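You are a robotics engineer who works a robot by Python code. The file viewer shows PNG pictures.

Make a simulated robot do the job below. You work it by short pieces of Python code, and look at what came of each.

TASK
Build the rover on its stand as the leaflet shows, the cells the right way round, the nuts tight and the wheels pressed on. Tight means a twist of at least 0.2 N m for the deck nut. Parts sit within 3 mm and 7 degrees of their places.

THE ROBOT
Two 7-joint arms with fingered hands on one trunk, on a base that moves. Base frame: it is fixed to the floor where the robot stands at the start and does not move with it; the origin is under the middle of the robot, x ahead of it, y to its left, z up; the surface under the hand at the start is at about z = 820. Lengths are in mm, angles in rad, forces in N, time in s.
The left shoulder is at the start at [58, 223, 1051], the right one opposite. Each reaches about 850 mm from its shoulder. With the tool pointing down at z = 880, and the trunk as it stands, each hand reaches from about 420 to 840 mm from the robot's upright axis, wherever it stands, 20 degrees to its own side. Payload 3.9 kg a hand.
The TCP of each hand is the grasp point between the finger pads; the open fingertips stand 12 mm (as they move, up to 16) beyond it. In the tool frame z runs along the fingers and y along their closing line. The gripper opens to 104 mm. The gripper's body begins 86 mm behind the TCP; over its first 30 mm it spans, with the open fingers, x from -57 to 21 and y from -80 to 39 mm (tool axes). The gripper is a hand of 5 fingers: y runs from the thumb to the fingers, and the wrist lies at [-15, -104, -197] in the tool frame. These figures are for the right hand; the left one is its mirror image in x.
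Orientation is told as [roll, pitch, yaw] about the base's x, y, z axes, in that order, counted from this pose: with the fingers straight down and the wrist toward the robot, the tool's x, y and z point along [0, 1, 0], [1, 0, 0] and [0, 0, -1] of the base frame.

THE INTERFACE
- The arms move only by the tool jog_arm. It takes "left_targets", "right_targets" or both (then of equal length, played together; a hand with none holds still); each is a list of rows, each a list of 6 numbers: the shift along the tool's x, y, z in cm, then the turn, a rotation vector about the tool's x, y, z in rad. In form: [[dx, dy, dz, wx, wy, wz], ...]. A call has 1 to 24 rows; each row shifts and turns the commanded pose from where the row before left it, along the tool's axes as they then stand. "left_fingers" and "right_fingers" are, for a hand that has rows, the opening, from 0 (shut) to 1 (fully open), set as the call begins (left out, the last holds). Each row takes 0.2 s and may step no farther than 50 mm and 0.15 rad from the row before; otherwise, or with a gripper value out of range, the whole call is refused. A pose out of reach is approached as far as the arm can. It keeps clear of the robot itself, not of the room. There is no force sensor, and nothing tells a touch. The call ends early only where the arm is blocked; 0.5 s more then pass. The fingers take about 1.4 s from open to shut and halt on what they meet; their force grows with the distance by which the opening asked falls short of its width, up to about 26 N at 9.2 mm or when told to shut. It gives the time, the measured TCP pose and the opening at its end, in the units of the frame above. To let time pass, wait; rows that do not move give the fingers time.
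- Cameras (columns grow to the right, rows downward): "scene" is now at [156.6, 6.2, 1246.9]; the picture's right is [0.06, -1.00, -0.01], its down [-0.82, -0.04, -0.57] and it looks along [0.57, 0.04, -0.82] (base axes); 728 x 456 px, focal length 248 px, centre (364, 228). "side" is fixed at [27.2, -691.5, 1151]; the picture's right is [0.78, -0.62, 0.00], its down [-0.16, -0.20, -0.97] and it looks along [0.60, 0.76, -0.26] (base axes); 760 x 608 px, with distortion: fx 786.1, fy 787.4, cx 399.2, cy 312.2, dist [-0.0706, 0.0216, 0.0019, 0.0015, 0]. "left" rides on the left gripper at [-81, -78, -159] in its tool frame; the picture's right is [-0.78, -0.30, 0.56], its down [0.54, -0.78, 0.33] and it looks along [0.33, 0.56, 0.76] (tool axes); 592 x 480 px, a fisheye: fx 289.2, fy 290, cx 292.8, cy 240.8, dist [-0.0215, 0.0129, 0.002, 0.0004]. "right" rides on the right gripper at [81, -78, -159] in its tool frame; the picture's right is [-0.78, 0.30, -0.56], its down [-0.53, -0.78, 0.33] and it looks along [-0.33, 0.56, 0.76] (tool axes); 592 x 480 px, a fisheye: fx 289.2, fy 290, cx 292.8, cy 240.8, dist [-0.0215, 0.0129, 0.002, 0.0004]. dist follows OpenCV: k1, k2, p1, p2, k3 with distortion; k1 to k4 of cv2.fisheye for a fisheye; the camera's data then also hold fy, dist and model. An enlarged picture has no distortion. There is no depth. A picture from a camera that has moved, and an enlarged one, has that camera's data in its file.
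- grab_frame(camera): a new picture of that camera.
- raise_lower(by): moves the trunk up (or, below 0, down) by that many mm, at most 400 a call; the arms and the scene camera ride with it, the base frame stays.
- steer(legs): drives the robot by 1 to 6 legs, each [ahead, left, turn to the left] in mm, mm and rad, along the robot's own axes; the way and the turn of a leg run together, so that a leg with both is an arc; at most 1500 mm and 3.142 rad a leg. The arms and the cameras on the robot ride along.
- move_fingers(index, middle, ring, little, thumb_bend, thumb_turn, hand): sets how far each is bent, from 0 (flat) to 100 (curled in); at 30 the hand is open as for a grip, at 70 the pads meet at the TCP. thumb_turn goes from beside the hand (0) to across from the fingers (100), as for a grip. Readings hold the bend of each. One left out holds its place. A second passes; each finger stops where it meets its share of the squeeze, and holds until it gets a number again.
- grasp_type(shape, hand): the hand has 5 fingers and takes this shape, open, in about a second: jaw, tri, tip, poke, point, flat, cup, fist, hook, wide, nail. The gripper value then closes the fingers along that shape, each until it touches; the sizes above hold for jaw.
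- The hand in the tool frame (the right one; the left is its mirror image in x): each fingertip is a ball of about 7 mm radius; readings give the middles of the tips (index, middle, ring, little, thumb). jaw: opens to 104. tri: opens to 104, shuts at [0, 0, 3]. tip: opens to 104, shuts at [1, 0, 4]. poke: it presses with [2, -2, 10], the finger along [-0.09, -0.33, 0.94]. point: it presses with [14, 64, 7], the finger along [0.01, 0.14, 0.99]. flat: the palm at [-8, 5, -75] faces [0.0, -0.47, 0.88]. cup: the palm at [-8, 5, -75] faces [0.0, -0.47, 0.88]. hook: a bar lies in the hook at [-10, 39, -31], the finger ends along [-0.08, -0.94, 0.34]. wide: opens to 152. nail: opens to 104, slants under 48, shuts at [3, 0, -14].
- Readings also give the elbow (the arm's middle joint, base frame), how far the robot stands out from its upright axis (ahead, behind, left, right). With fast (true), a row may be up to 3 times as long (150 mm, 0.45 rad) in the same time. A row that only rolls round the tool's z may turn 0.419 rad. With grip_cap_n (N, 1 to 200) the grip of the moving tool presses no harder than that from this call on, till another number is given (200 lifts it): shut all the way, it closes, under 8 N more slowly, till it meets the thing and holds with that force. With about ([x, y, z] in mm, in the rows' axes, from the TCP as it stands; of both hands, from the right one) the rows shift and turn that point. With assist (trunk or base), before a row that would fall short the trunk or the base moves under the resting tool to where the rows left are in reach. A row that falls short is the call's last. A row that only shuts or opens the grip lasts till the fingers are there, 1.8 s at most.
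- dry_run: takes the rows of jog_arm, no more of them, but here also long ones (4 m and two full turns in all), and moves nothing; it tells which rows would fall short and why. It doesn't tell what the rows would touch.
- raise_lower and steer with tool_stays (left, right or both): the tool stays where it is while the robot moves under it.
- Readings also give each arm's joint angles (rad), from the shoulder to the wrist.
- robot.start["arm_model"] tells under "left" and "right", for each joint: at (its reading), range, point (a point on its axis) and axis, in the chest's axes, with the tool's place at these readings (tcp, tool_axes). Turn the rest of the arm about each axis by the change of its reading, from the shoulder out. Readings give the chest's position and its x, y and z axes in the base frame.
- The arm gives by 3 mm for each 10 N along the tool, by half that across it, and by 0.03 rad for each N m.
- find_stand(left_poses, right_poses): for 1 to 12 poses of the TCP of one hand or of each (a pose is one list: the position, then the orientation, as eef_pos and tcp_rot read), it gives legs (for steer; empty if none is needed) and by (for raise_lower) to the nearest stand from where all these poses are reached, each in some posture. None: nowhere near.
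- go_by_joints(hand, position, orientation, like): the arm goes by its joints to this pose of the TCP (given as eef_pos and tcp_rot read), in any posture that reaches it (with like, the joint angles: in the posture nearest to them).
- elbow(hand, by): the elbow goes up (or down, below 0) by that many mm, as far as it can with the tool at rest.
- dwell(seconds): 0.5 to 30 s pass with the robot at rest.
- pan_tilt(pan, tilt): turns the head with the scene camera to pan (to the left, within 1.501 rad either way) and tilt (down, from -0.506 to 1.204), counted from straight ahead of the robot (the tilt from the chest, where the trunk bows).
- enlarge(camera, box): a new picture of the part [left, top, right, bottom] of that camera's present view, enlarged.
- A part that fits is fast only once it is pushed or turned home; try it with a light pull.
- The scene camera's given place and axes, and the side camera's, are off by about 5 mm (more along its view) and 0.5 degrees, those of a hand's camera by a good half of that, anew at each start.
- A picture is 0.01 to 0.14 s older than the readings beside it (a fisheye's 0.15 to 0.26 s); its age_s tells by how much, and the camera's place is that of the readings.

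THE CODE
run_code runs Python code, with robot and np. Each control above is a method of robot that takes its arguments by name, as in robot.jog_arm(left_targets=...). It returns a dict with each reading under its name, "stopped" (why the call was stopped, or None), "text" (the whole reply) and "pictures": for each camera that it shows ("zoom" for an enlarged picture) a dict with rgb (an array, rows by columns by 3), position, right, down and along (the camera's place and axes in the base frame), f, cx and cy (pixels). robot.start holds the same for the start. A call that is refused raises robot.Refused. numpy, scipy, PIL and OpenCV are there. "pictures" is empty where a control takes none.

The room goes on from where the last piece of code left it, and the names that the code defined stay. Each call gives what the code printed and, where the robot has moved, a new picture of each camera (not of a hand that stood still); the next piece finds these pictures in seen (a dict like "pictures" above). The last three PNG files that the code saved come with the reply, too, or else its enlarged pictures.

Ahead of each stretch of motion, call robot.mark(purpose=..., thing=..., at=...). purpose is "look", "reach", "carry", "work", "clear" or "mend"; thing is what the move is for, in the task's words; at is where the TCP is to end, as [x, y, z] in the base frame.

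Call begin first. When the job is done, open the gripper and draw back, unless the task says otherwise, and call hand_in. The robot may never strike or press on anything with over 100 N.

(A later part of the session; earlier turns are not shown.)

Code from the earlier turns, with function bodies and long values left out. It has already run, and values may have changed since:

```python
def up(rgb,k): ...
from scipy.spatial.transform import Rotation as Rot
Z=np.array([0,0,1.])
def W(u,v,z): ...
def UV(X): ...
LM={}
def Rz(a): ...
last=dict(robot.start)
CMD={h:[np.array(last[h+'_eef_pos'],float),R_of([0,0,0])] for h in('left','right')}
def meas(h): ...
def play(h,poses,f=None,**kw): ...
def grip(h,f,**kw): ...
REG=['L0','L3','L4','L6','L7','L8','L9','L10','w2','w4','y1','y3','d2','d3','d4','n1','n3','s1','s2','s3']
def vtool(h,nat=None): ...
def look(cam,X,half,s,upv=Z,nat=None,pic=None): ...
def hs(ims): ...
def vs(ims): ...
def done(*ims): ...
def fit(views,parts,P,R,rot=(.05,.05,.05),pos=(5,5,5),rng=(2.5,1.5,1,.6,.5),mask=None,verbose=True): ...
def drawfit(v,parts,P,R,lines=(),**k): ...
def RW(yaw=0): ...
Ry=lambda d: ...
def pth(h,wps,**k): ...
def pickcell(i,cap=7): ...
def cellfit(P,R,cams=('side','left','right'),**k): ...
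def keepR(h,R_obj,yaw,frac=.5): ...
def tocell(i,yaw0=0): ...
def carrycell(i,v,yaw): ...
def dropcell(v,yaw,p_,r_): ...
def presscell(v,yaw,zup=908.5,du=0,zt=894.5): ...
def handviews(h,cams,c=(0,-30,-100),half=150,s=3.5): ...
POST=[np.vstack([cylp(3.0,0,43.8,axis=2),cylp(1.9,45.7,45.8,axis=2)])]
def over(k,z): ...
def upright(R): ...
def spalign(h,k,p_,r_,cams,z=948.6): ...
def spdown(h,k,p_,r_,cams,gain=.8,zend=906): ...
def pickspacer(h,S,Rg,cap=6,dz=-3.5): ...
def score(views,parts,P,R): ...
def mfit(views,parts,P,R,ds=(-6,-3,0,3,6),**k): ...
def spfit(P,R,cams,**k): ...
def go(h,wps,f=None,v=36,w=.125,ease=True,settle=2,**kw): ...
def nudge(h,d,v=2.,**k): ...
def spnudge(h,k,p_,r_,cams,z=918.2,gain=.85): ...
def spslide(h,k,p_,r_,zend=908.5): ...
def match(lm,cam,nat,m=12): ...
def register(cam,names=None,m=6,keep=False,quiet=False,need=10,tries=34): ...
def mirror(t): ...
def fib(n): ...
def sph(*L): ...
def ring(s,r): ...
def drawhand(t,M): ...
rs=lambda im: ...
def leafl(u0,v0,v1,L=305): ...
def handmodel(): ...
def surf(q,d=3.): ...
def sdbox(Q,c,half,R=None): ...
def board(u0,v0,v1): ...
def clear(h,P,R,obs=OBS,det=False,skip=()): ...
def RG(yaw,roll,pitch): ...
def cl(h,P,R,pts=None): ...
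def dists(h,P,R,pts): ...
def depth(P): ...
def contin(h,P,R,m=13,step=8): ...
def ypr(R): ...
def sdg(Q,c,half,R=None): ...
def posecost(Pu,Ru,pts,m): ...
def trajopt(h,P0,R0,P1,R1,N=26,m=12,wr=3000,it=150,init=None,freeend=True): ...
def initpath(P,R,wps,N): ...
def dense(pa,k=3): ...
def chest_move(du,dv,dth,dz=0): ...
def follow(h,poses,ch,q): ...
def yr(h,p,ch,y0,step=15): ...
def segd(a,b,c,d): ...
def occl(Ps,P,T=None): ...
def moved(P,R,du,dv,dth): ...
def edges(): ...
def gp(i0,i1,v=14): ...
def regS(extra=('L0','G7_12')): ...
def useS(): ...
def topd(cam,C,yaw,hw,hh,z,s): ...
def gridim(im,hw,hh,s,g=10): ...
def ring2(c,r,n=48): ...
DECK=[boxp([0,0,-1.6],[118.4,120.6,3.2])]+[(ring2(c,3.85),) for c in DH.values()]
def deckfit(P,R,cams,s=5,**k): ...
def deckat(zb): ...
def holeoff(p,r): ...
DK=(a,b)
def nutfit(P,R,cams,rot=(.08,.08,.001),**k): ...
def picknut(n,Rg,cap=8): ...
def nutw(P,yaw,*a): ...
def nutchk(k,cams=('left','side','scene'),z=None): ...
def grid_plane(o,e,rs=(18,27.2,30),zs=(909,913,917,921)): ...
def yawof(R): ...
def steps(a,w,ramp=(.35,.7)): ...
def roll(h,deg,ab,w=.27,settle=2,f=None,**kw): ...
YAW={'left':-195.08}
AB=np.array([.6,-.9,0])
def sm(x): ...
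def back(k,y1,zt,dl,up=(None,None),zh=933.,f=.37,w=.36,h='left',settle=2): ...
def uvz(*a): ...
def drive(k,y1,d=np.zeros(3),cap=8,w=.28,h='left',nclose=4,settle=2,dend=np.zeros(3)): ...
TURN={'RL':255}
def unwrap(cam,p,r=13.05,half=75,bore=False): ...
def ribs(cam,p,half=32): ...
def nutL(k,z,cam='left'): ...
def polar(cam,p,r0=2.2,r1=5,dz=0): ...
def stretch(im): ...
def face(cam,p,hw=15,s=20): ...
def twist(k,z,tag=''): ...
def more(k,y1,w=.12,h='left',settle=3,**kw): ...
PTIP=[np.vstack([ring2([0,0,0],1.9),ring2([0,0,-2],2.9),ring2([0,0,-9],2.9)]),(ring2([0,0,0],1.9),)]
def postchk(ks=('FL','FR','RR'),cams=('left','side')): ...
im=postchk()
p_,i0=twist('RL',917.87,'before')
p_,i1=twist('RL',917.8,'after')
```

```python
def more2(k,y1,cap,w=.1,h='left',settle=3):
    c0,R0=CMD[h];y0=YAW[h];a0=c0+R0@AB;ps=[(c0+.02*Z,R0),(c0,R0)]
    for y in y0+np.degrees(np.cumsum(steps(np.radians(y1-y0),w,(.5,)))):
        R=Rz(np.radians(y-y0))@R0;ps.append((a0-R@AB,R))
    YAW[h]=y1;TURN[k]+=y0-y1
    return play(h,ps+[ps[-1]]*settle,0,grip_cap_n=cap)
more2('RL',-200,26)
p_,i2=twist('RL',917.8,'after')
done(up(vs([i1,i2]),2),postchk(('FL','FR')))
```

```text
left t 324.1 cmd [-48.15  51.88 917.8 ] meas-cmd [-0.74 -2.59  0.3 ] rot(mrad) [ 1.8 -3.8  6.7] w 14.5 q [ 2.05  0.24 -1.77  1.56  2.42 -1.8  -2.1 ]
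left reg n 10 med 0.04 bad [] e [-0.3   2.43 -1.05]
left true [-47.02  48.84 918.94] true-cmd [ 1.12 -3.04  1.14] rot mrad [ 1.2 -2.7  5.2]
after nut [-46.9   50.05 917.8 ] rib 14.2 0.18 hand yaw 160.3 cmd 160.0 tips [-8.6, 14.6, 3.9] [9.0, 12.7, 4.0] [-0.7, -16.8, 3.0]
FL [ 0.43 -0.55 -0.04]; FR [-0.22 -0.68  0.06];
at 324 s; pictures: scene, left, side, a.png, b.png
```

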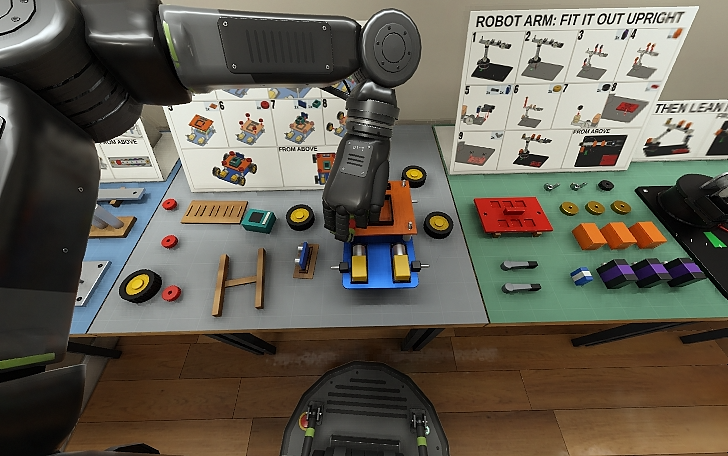

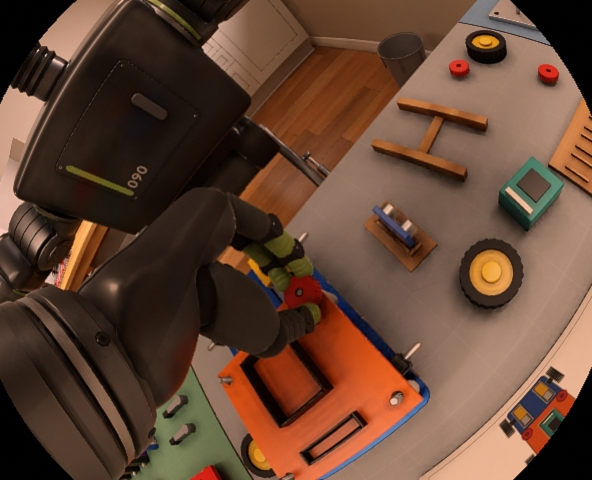

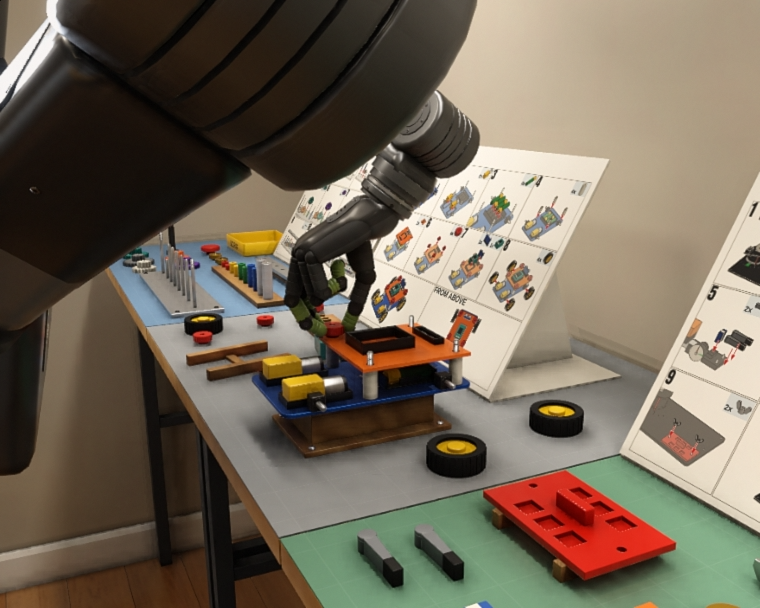

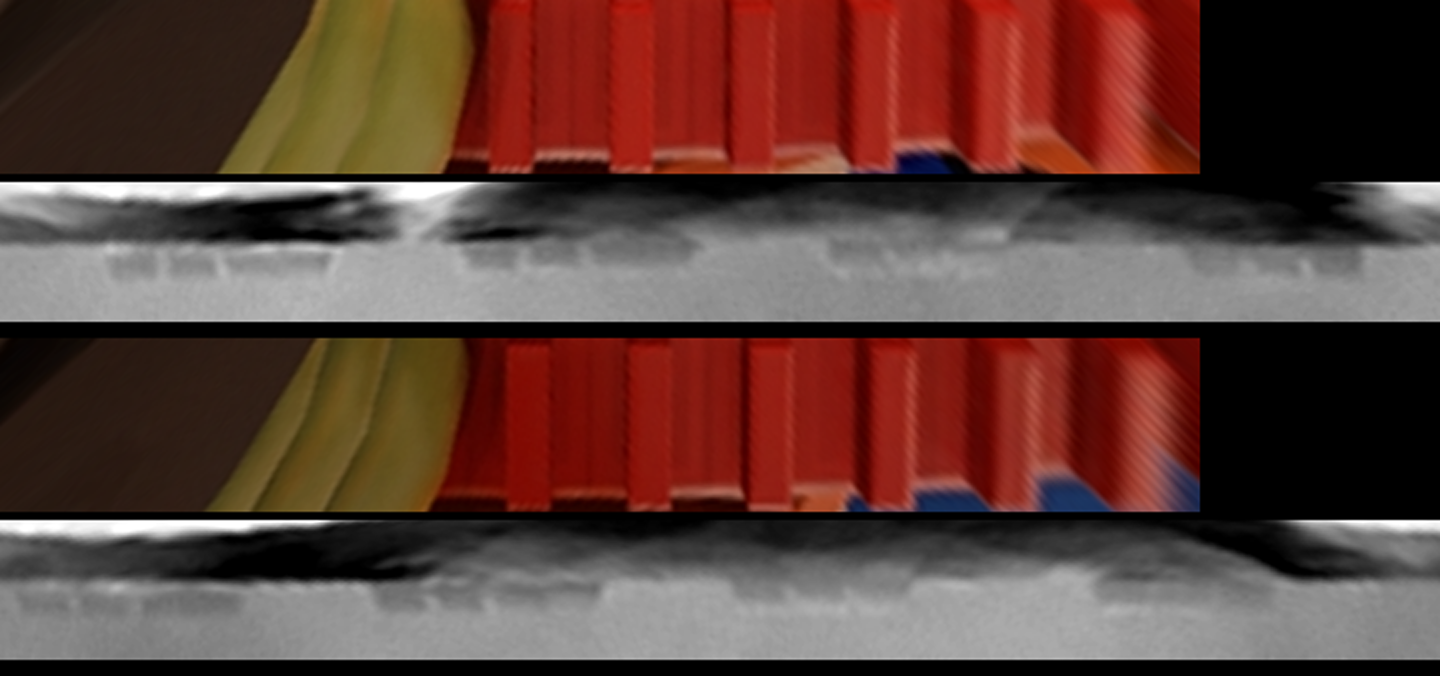

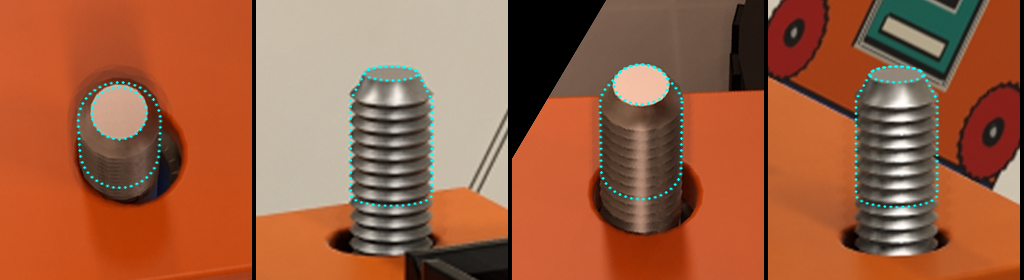

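```python
more('RL',-222,w=.1)
p_,i3=twist('RL',917.7,'after');Rl=vtool('left')[1];ml=meas('left')[1];ql=np.array(last['left_joint angles']);Pl=vtool('left')[0]
grip('left',.34)
p_,i4=twist('RL',917.7,'open')
e=Rot.from_matrix(Rl@vtool('left')[1].T).as_rotvec();print('springback mrad',1000*e,'meas',1000*Rot.from_matrix(ml@meas('left')[1].T).as_rotvec(),ql-np.array(last['left_joint angles']),UV(Pl)-UV(vtool('left')[0]))
done(up(vs([i2,i3,i4]),2))
```

```text
left t 325.8 cmd [-47.77  52.05 917.8 ] meas-cmd [-1.58 -1.53 -0.9 ] rot(mrad) [ 0.8 -2.1  6.6] w 14.5 q [ 2.05  0.17 -1.74  1.57  2.31 -1.94 -2.37]
left reg n 10 med 0.05 bad [] e [ 0.56  2.51 -0.55]
left true [-47.83  49.25 918.78] true-cmd [-0.06 -2.81  0.98] rot mrad [-0.5 -2.7  6.5]
after nut [-46.99  50.   917.7 ] rib 13.7 0.11 hand yaw 138.37 cmd 138.0 tips [-9.0, 13.5, 2.6] [10.6, 11.8, 2.5] [-1.8, -16.5, 2.8]
left t 327.5 cmd [-47.77  52.05 917.8 ] meas-cmd [-0.84 -2.6  -0.2 ] rot(mrad) [ 0.7 -0.7  1.6] w 34.9 q [ 2.05  0.17 -1.74  1.58  2.3  -1.94 -2.37]
left reg n 10 med 0.04 bad [] e [-0.13  2.49 -1.41]
left true [-47.65  50.15 918.75] true-cmd [ 0.12 -1.9   0.95] rot mrad [ 0.9 -3.2  1. ]
open nut [-47.03  49.99 917.7 ] rib 13.6 0.22 hand yaw 138.06 cmd 138.0 tips [-9.2, 25.1, 4.8] [8.5, 25.0, 4.1] [-1.5, -25.6, 3.1]
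springback mrad [-1.18  0.8   5.51] meas [-0.22 -1.4   5.  ] [ 0.  0.  0. -0.  0.  0.  0.] [-0.18 -0.9   0.03]
at 328 s; pictures: scene, left, side, a.png
```

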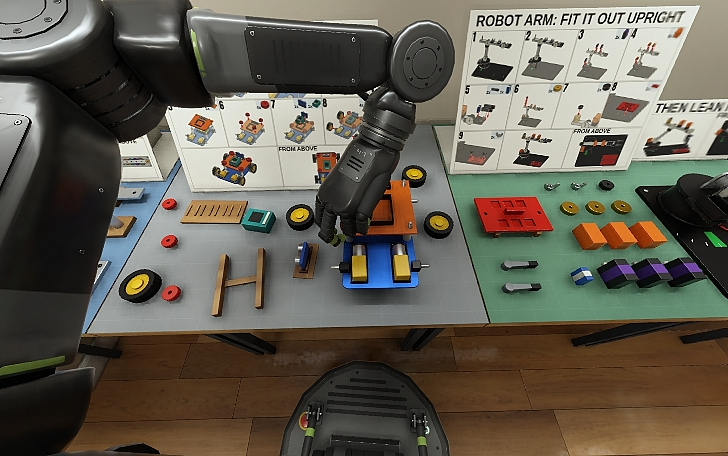

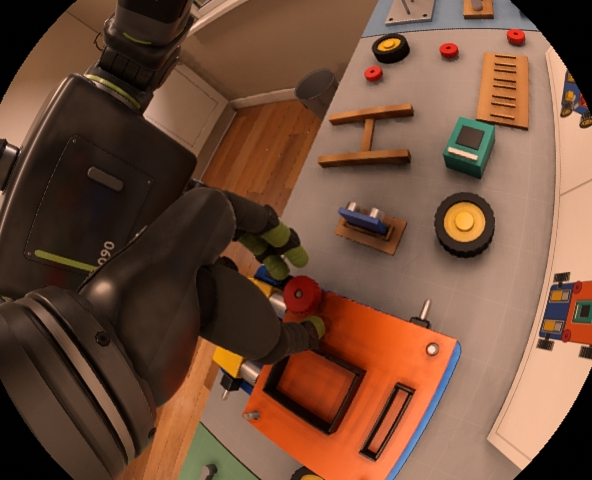

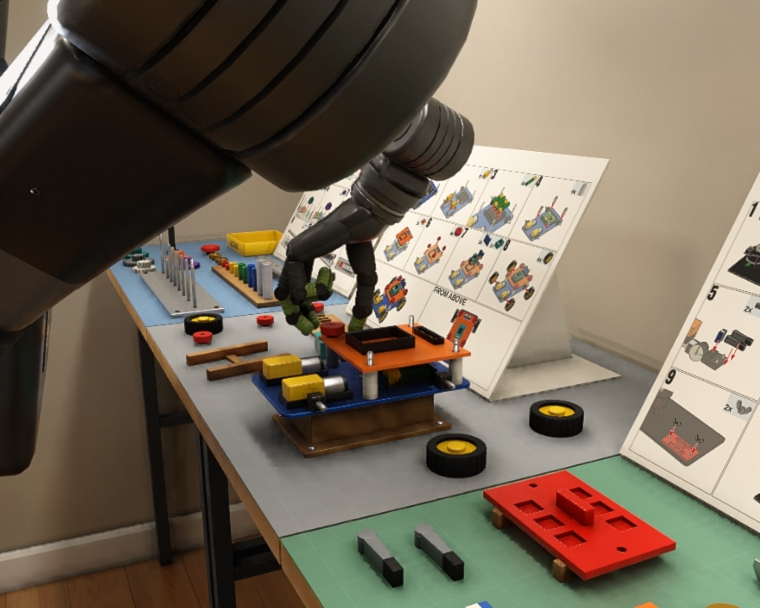

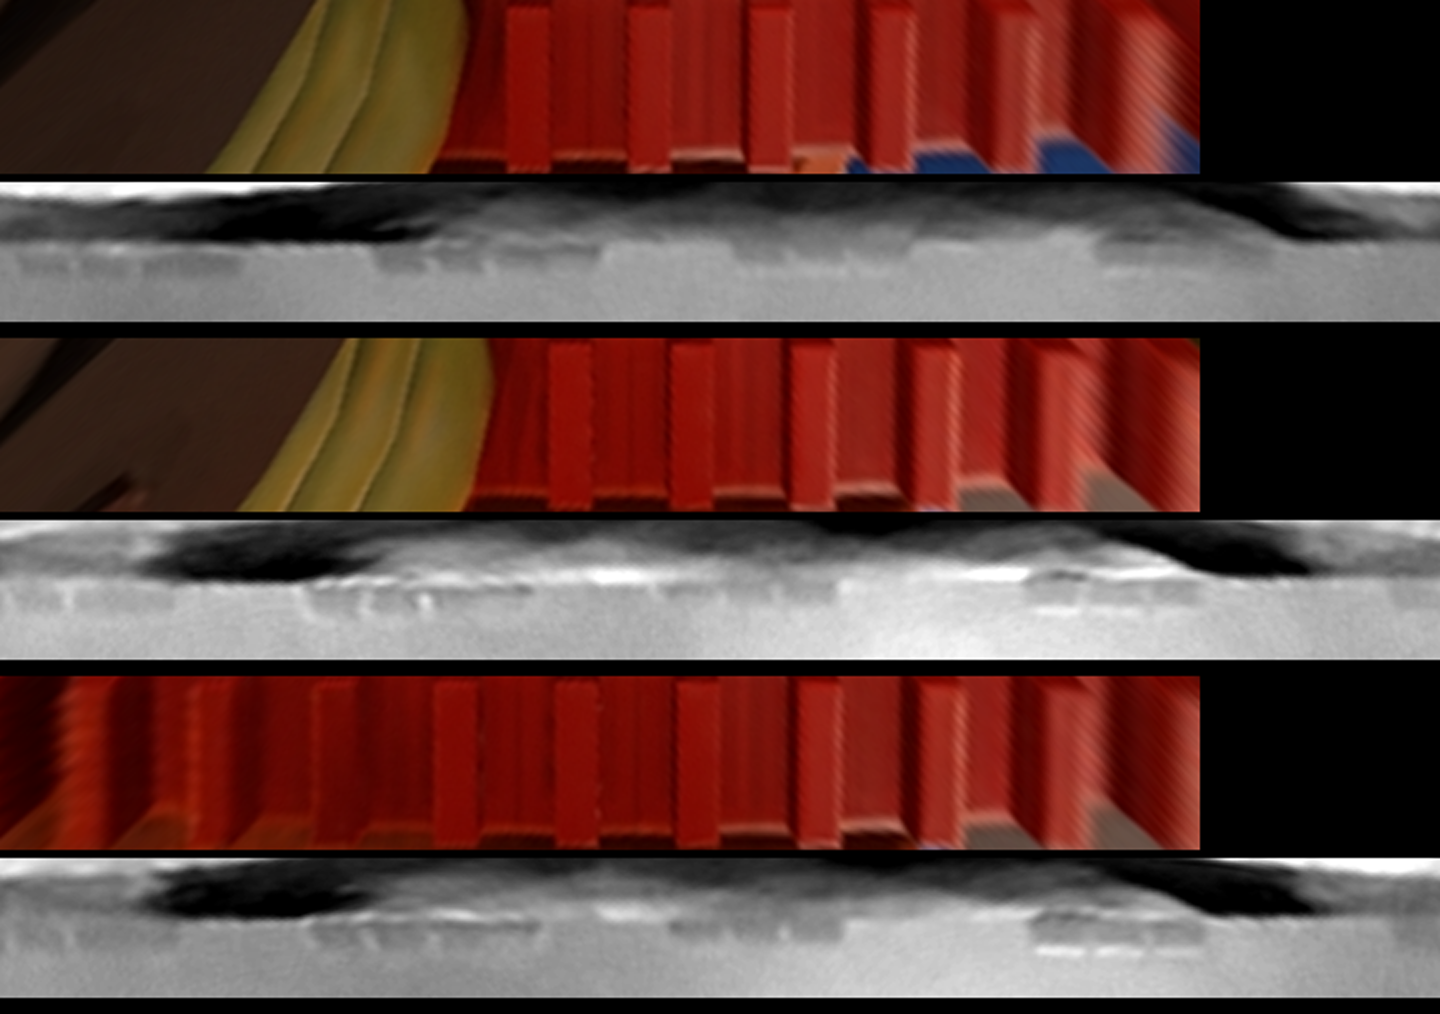

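```python
back('RL',-135,918.8,uvz(.3,-1.5,1.1),w=.3)
p_,i0=twist('RL',917.7,'before')
drive('RL',-175,cap=26,w=.1,nclose=7,settle=2)
p_,i1=twist('RL',917.7,'after')
done(up(vs([i0,i1]),2))
```

```text
left t 330.5 cmd [-48.67  51.39 917.7 ] meas-cmd [-0.66 -0.97 -0.4 ] rot(mrad) [0.  0.  2.4] w 37.3 q [ 2.17  0.56 -1.9   1.82  2.53 -1.15 -1.29]
left reg n 7 med 0.06 bad [] e [-1.37  1.51  1.44]
left true [-46.93  49.73 919.21] true-cmd [ 1.73 -1.66  1.51] rot mrad [-0.4  1.7  2.3]
before nut [-46.84  49.92 917.7 ] rib 12.7 0.25 hand yaw -134.87 cmd -135.0 tips [-9.4, 25.1, 3.6] [8.9, 25.8, 3.3] [-0.4, -27.0, 3.2]
left t 335.1 cmd [-48.55  52.13 917.7 ] meas-cmd [-0.32  0.95  1.  ] rot(mrad) [3.  0.3 2.3] w 12.8 q [ 2.05  0.36 -1.79  1.61  2.49 -1.61 -1.8 ]
left reg n 10 med 0.07 bad [] e [-0.66  2.48  0.11]
left true [-46.99  53.19 919.66] true-cmd [1.56 1.06 1.96] rot mrad [ 5.3 -0.3  2.8]
after nut [-48.03  47.38 917.7 ] rib 10.4 0.27 hand yaw -174.84 cmd -175.0 tips [-8.9, 8.9, 3.5] [8.4, 16.8, 3.8] [-3.0, -14.4, 2.0]
at 335 s; pictures: scene, left, side, a.png
```

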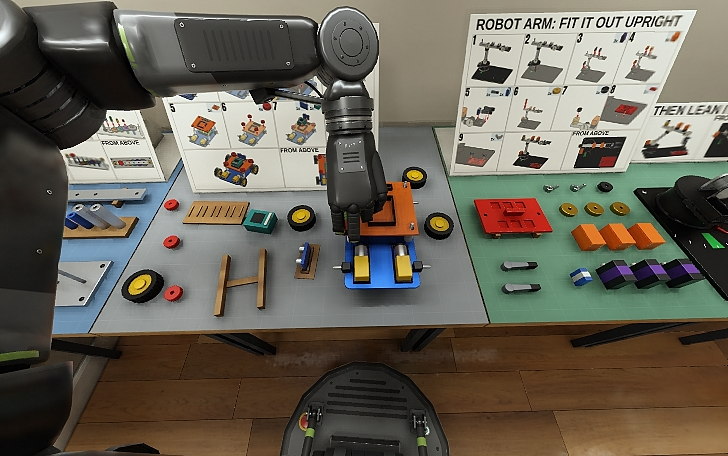

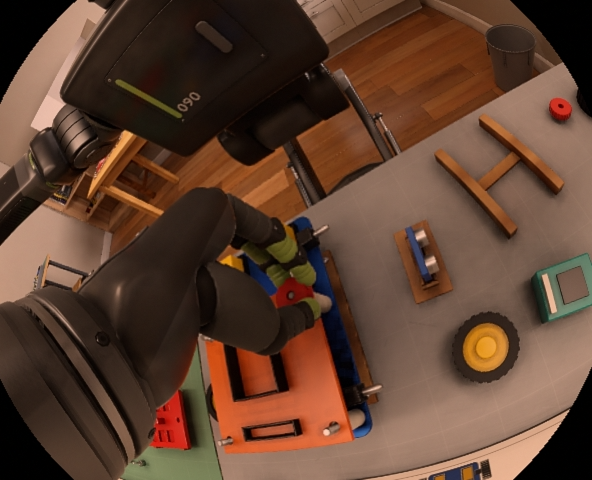

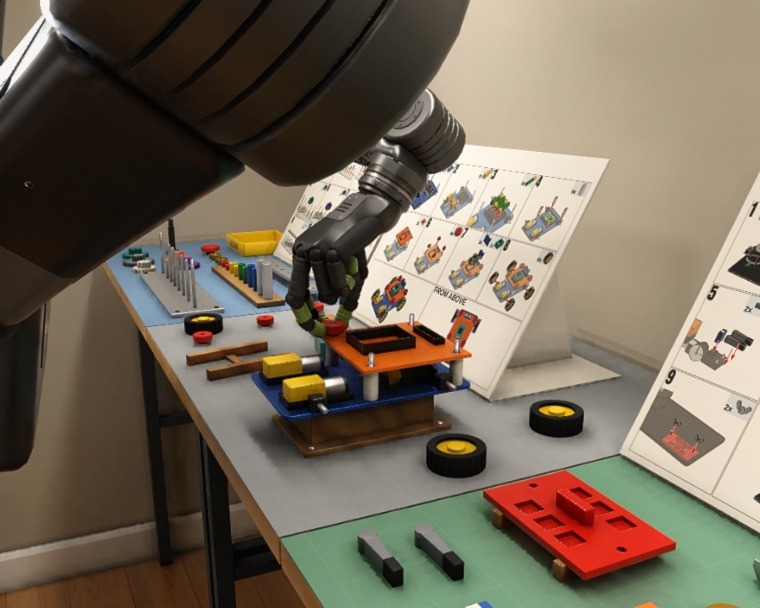

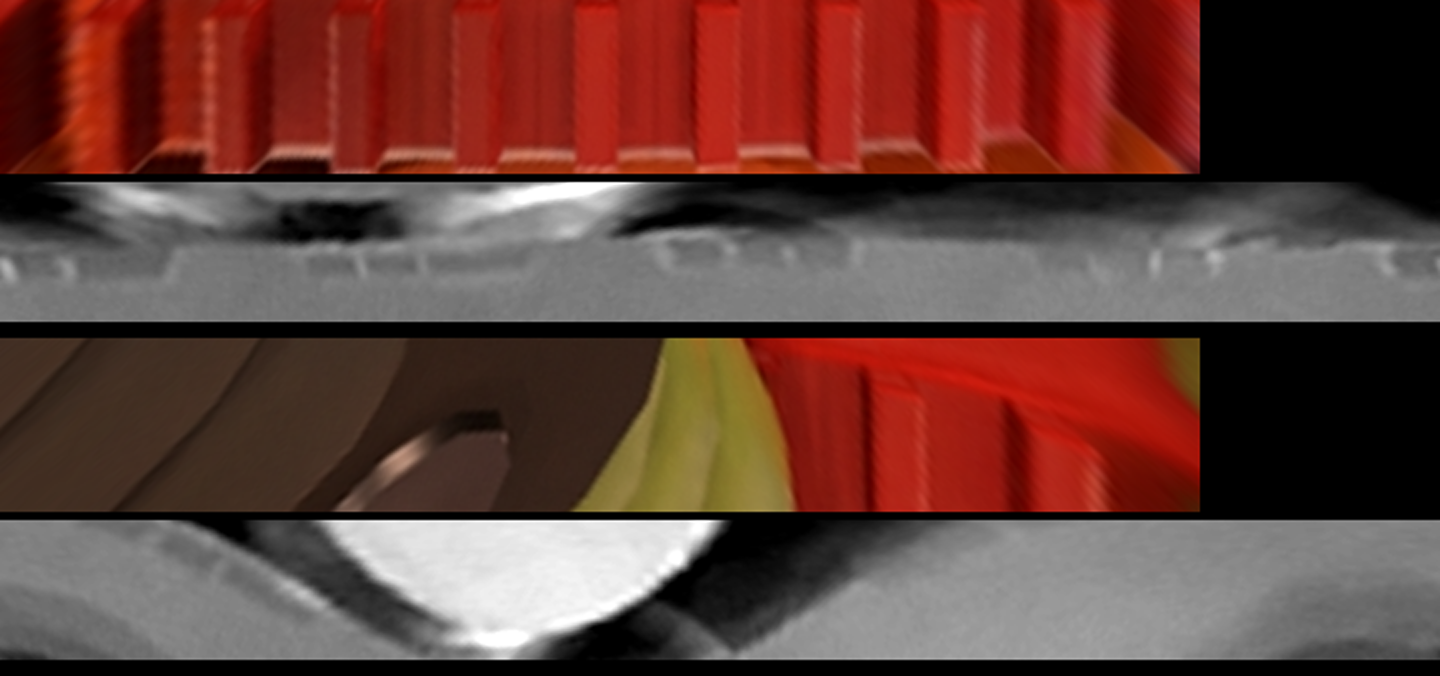

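```python
register('side');register('scene')
im=postchk(('FL','FR','RR'),('left','side','scene'))
vw=[look(c,deckat(901.1),(90,90) if c!='side' else (130,75),5) for c in ('left','scene','side')]
a,b=fit(vw,DECK,*DK,rng=(2.5,2,1.5,1,.6,.5),pos=(2,2,2));holeoff(a,b)
done(hs([look('left',over('RL',915),(30,24),12)['rgb'],look('side',over('RL',915),(30,24),12)['rgb']]),drawfit(vw[2],DECK,a,b))
```

```text
side reg n 10 med 0.06 bad [] e [ 0.54 -0.24  0.18]
scene reg n 10 med 0.06 bad [] e [ 0.73 -0.69  0.29]
FL [-0.03 -1.78 -0.21]; FR [-1.34 -0.07 -0.13]; RR [-0.16  0.97 -0.28]; 
fit [  2.26  -1.49 904.71] drot deg [ 1.2  -0.18 -0.21] inl [0.41, 0.26, 0.44]
FL [  2.32  -1.14 -14.88]  FR [  2.54  -1.2  -16.99]  RL [  2.34  -1.34 -15.17]  RR [  2.57  -1.36 -17.29]
at 335 s; pictures: a.png, b.png
```

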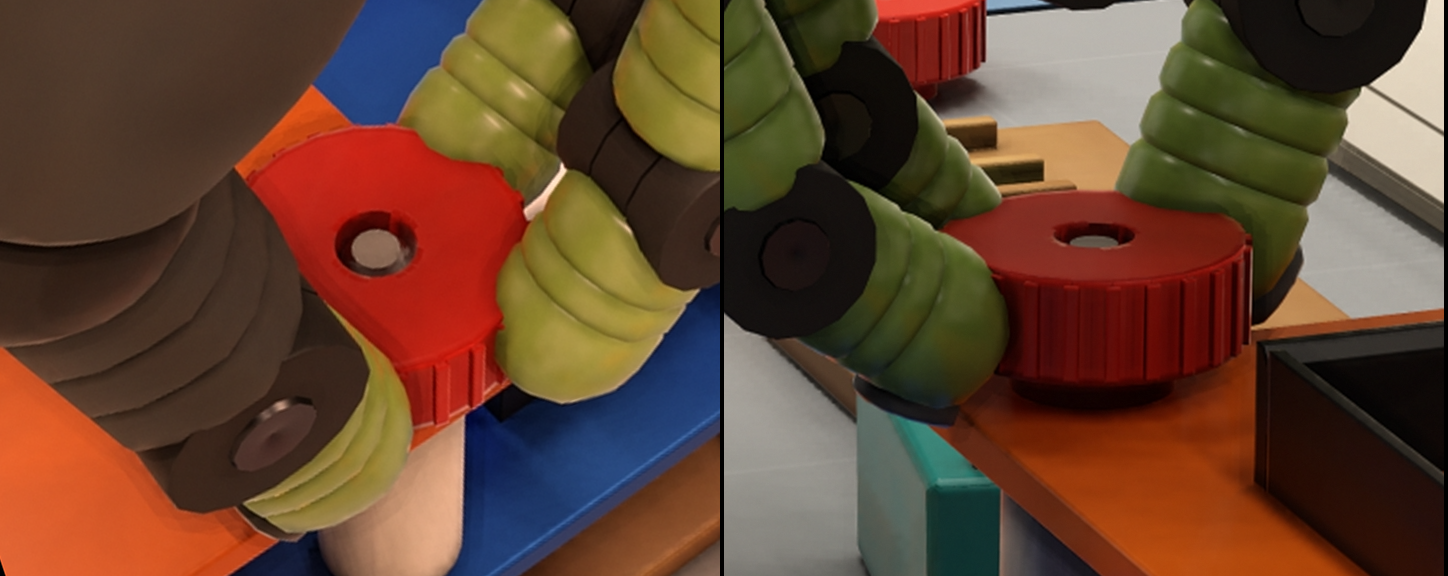

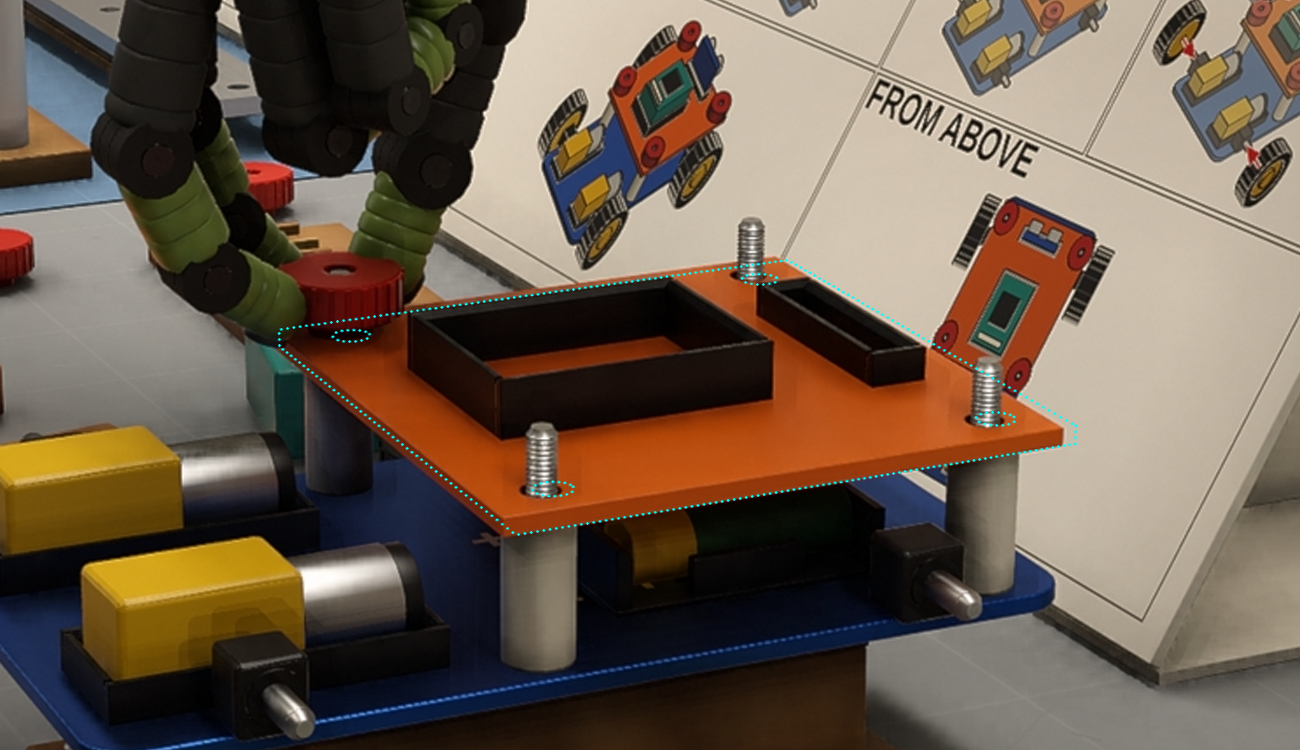

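```python
Rl=vtool('left')[1];Pl=vtool('left')[0]
grip('left',.34)
register('side');register('scene')
p_,i2=twist('RL',917.7,'open')
print('springback',1000*Rot.from_matrix(Rl@vtool('left')[1].T).as_rotvec(),UV(Pl)-UV(vtool('left')[0]))
im=postchk(('FL','FR','RR'),('left','side'))
v=look('side',W(-35,0,860),(135,70),6)
done(up(vs([i0,i2]),2),v['rgb'],look('left',W(-35,50,850),(130,90),5)['rgb'])
```

```text
left t 336.8 cmd [-48.55  52.13 917.7 ] meas-cmd [ 0.93 -1.54  1.3 ] rot(mrad) [ 4.2 -1.6  2.3] w 35.4 q [ 2.05  0.36 -1.79  1.61  2.49 -1.6  -1.8 ]
side reg n 10 med 0.04 bad [] e [ 0.67 -0.27  0.12]
scene reg n 10 med 0.06 bad [] e [ 0.12 -0.48  0.  ]
left reg n 10 med 0.06 bad [] e [-0.18  1.65 -0.02]
left true [-46.65  49.74 918.98] true-cmd [ 1.9  -2.39  1.28] rot mrad [ 1.9 -1.7  0.3]
open nut [-47.28  49.53 917.7 ] rib 14.0 0.19 hand yaw -174.98 cmd -175.0 tips [-7.4, 25.0, 4.0] [8.4, 25.1, 4.5] [0.5, -25.6, 3.2]
springback [3.6  0.63 2.46] [-0.34  3.45  0.68]
FL [ 0.08 -0.37 -0.03]; FR [ 0.19 -0.32  0.21]; RR [ 0.19 -0.36 -0.04];
at 337 s; pictures: scene, left, side, a.png, b.png, c.png
```

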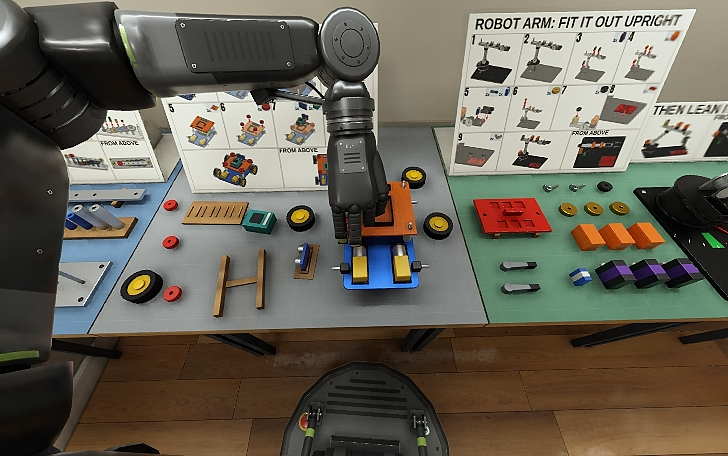

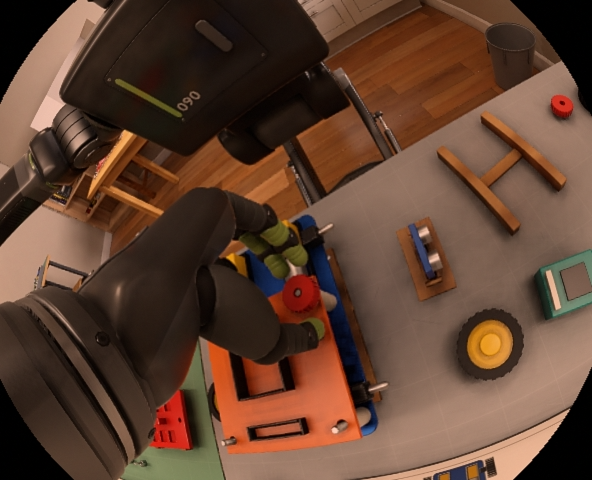

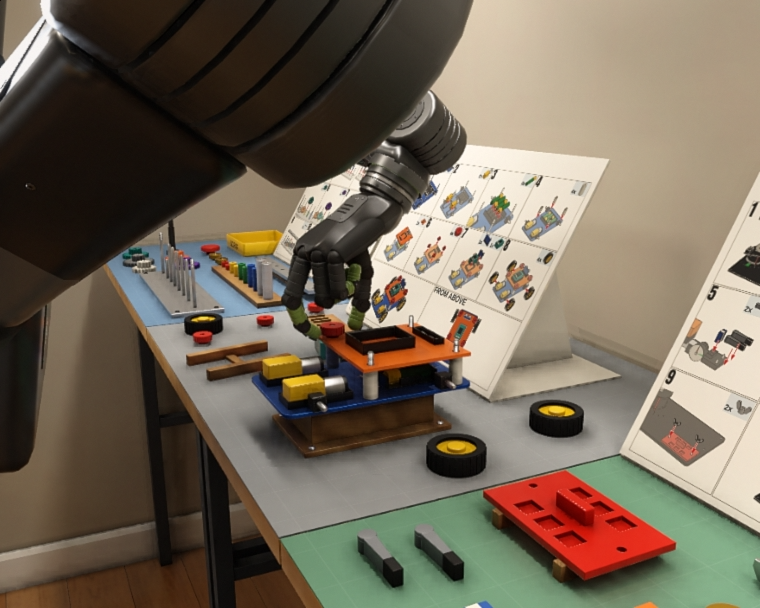

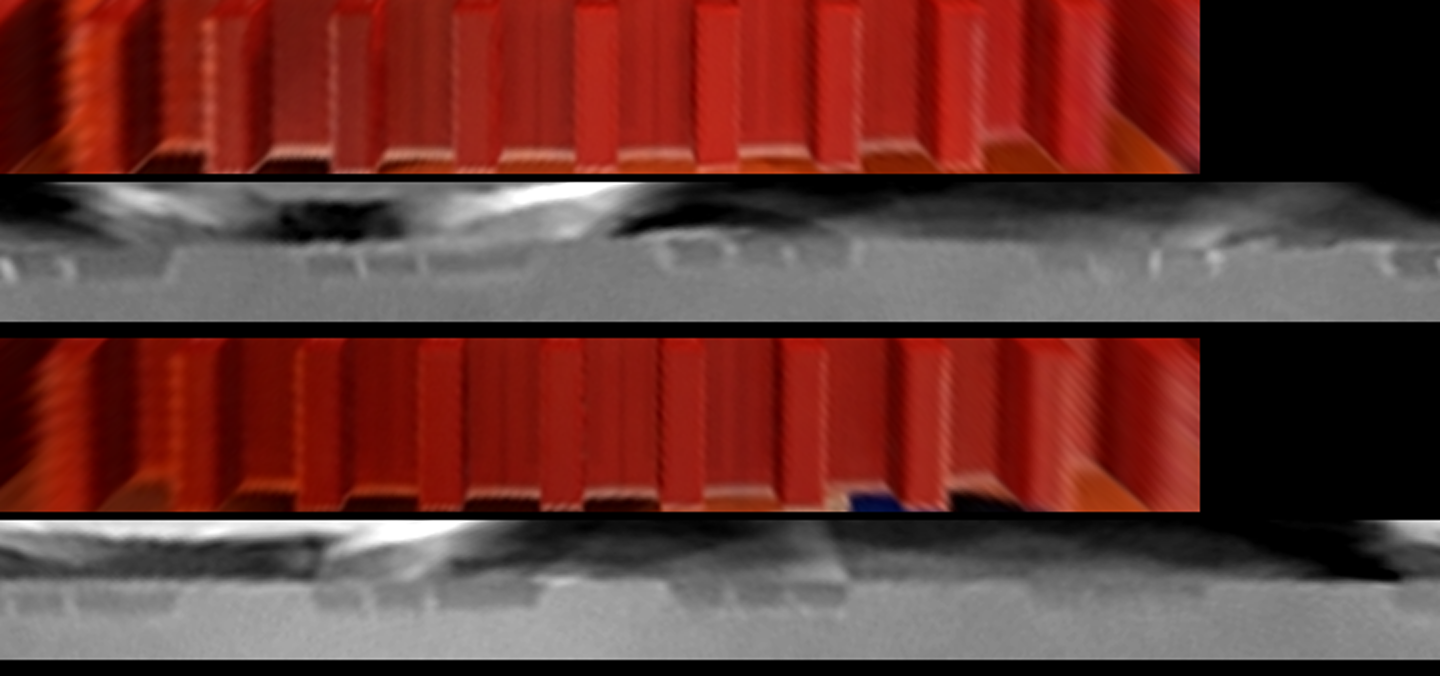

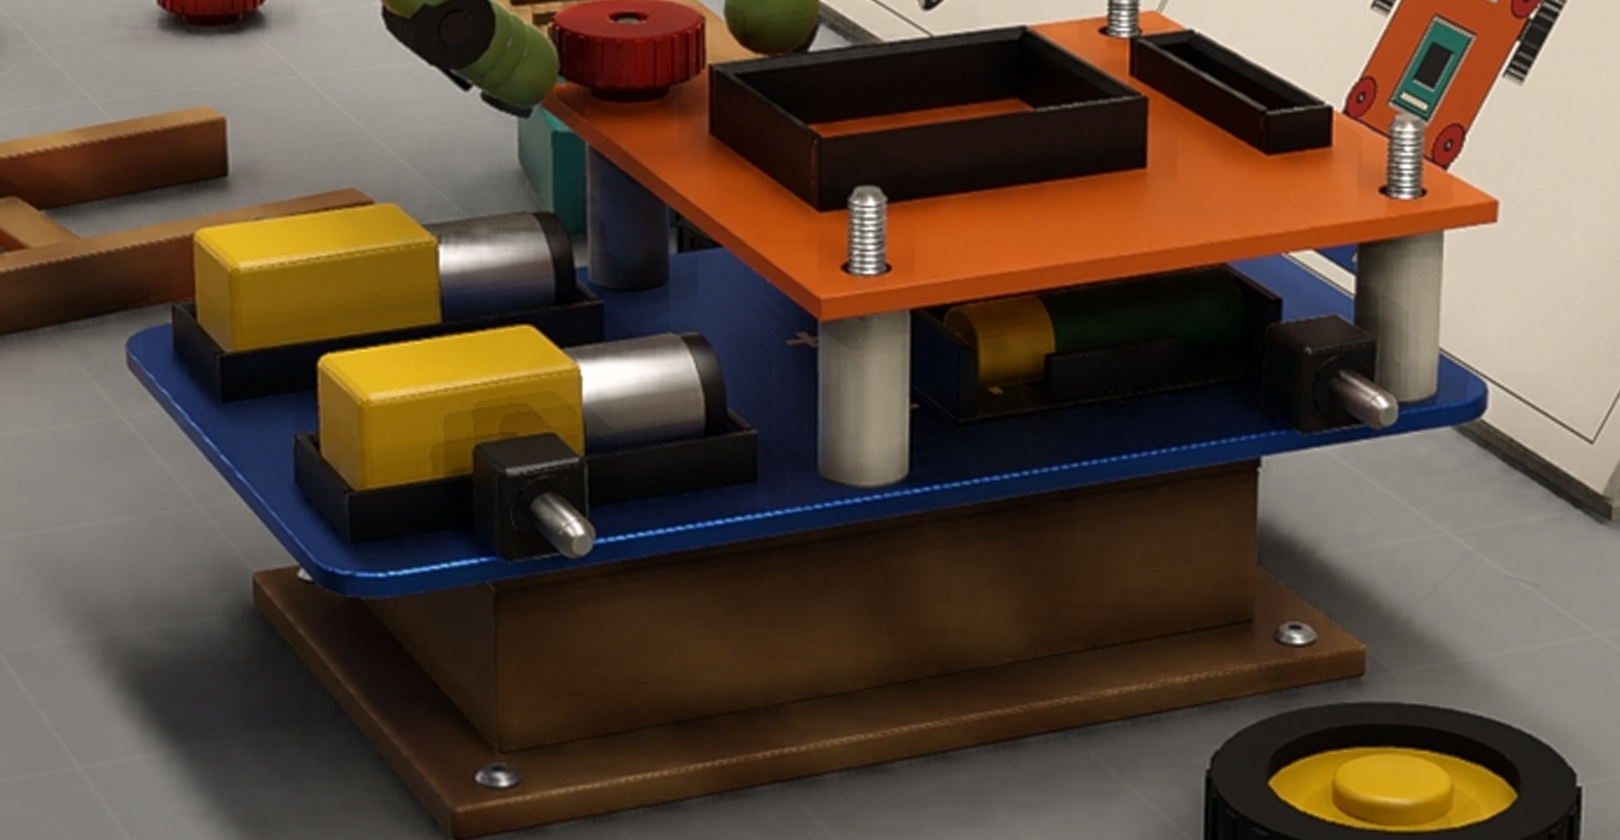

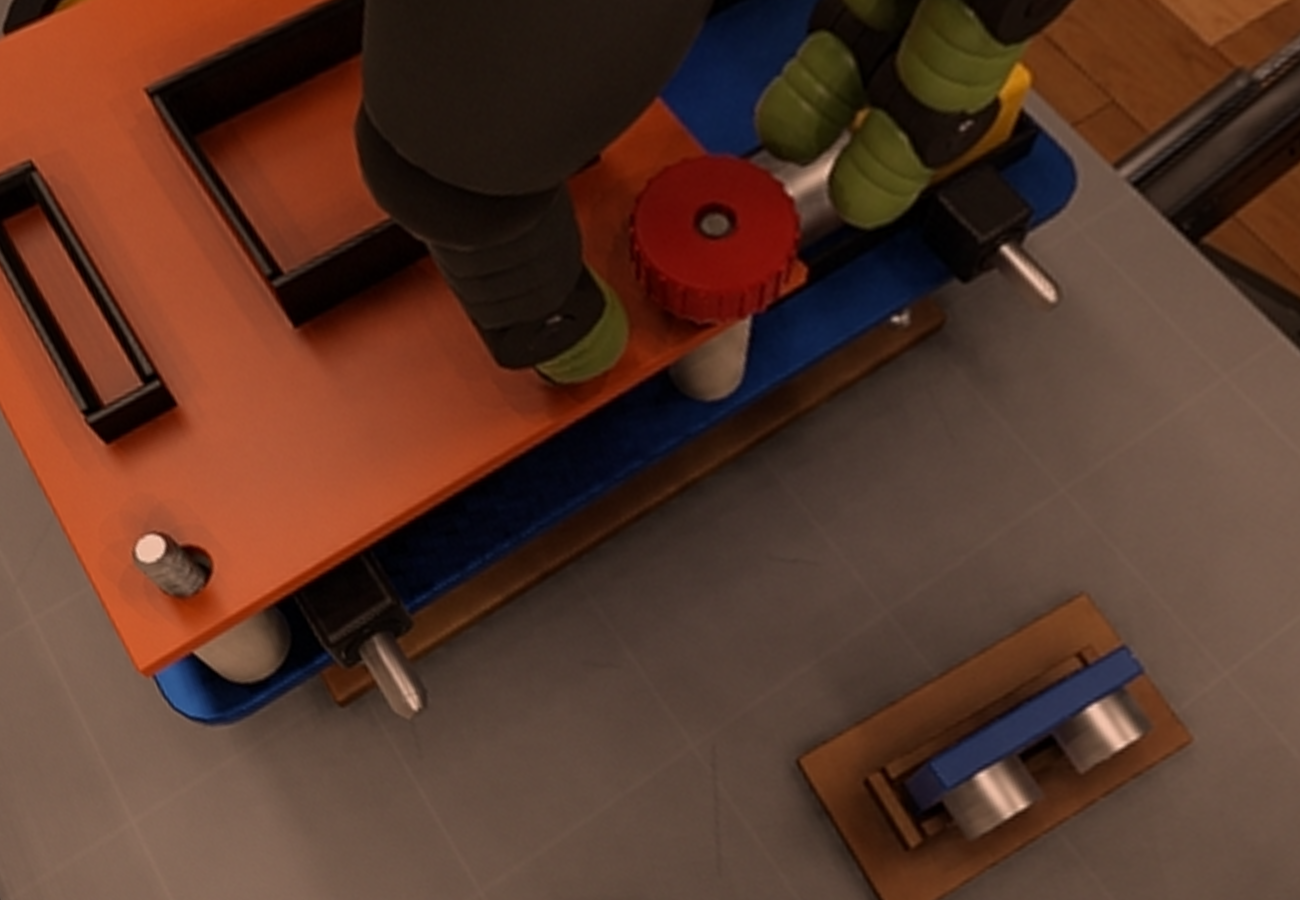

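```python
def tw(k,z=917.7):
    register('left',[n for n in REG if n in LM],quiet=True);P,R=vtool('left');p=nutL(k,z);ph,q,u=ribs('left',p)
    e=Rot.from_matrix(R@CMD['left'][1].T).as_rotvec();d=P-CMD['left'][0];ft=np.array(last['left_fingertips'])
    print('yaw %.0f twist %.1f d(uvz)'%(YAW['left'],1000*e[2]),UV(P)-UV(CMD['left'][0]),'nut',UV(p)[:2],'in tool',(R.T@(p-P)),'rib %.1f'%ph,'tips',ft[0],ft[1],ft[4])
    return vs([u,stretch(polar('left',p))])
P,R=vtool('left');AB=np.array([-1.2,-.6,0]);d=(p_-R@AB)-P;d[2]=-.4;print(UV(P+d))
nudge('left',d,v=1.5,settle=1);ims=[tw('RL')]
grip('left',0,grip_cap_n=200);ims.append(tw('RL'))
more('RL',-189,w=.1,settle=1);ims.append(tw('RL'))
done(up(vs(ims),2))
```

```text
[-47.78  48.28 918.58]
left t 337.8 cmd [-49.68  50.67 917.3 ] meas-cmd [ 0.39 -2.8  -0.6 ] rot(mrad) [ 5.3 -3.5  2.3] w 35.3 q [ 2.05  0.36 -1.79  1.61  2.49 -1.59 -1.79]
yaw -175 twist 1.8 d(uvz) [ 1.88 -2.04  0.57] nut [-47.32  49.51] in tool [-0.83 -0.57  0.18] rib 14.2 tips [-7.4 25.   4. ] [ 8.4 25.1  4.5] [  0.5 -25.6   3.2]
left t 339.1 cmd [-49.68  50.67 917.3 ] meas-cmd [ 0.64 -2.54 -0.6 ] rot(mrad) [ 4.2 -1.6  2.3] w 15.9 q [ 2.05  0.36 -1.79  1.61  2.49 -1.59 -1.79]
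yaw -175 twist 1.4 d(uvz) [ 1.25 -3.25  0.75] nut [-47.16  49.63] in tool [-2.08 -1.47  0.36] rib 14.4 tips [-9.5 15.   3.6] [ 8.5 11.9  3.5] [ -0.4 -18.6   3.1]
left t 340.4 cmd [-49.97  50.83 917.3 ] meas-cmd [ 0.91 -2.6  -0.6 ] rot(mrad) [ 3.  -0.5  0.7] w 14.2 q [ 2.04  0.29 -1.77  1.57  2.45 -1.72 -1.96]
yaw -189 twist 10.8 d(uvz) [ 1.86 -3.11  0.56] nut [-47.55  50.47] in tool [-2.8  -0.16  0.17] rib 14.5 tips [-9.5 15.   3.6] [ 8.8 10.8  3.4] [ -3.2 -17.    2.7]
at 340 s; pictures: scene, left, side, a.png
```

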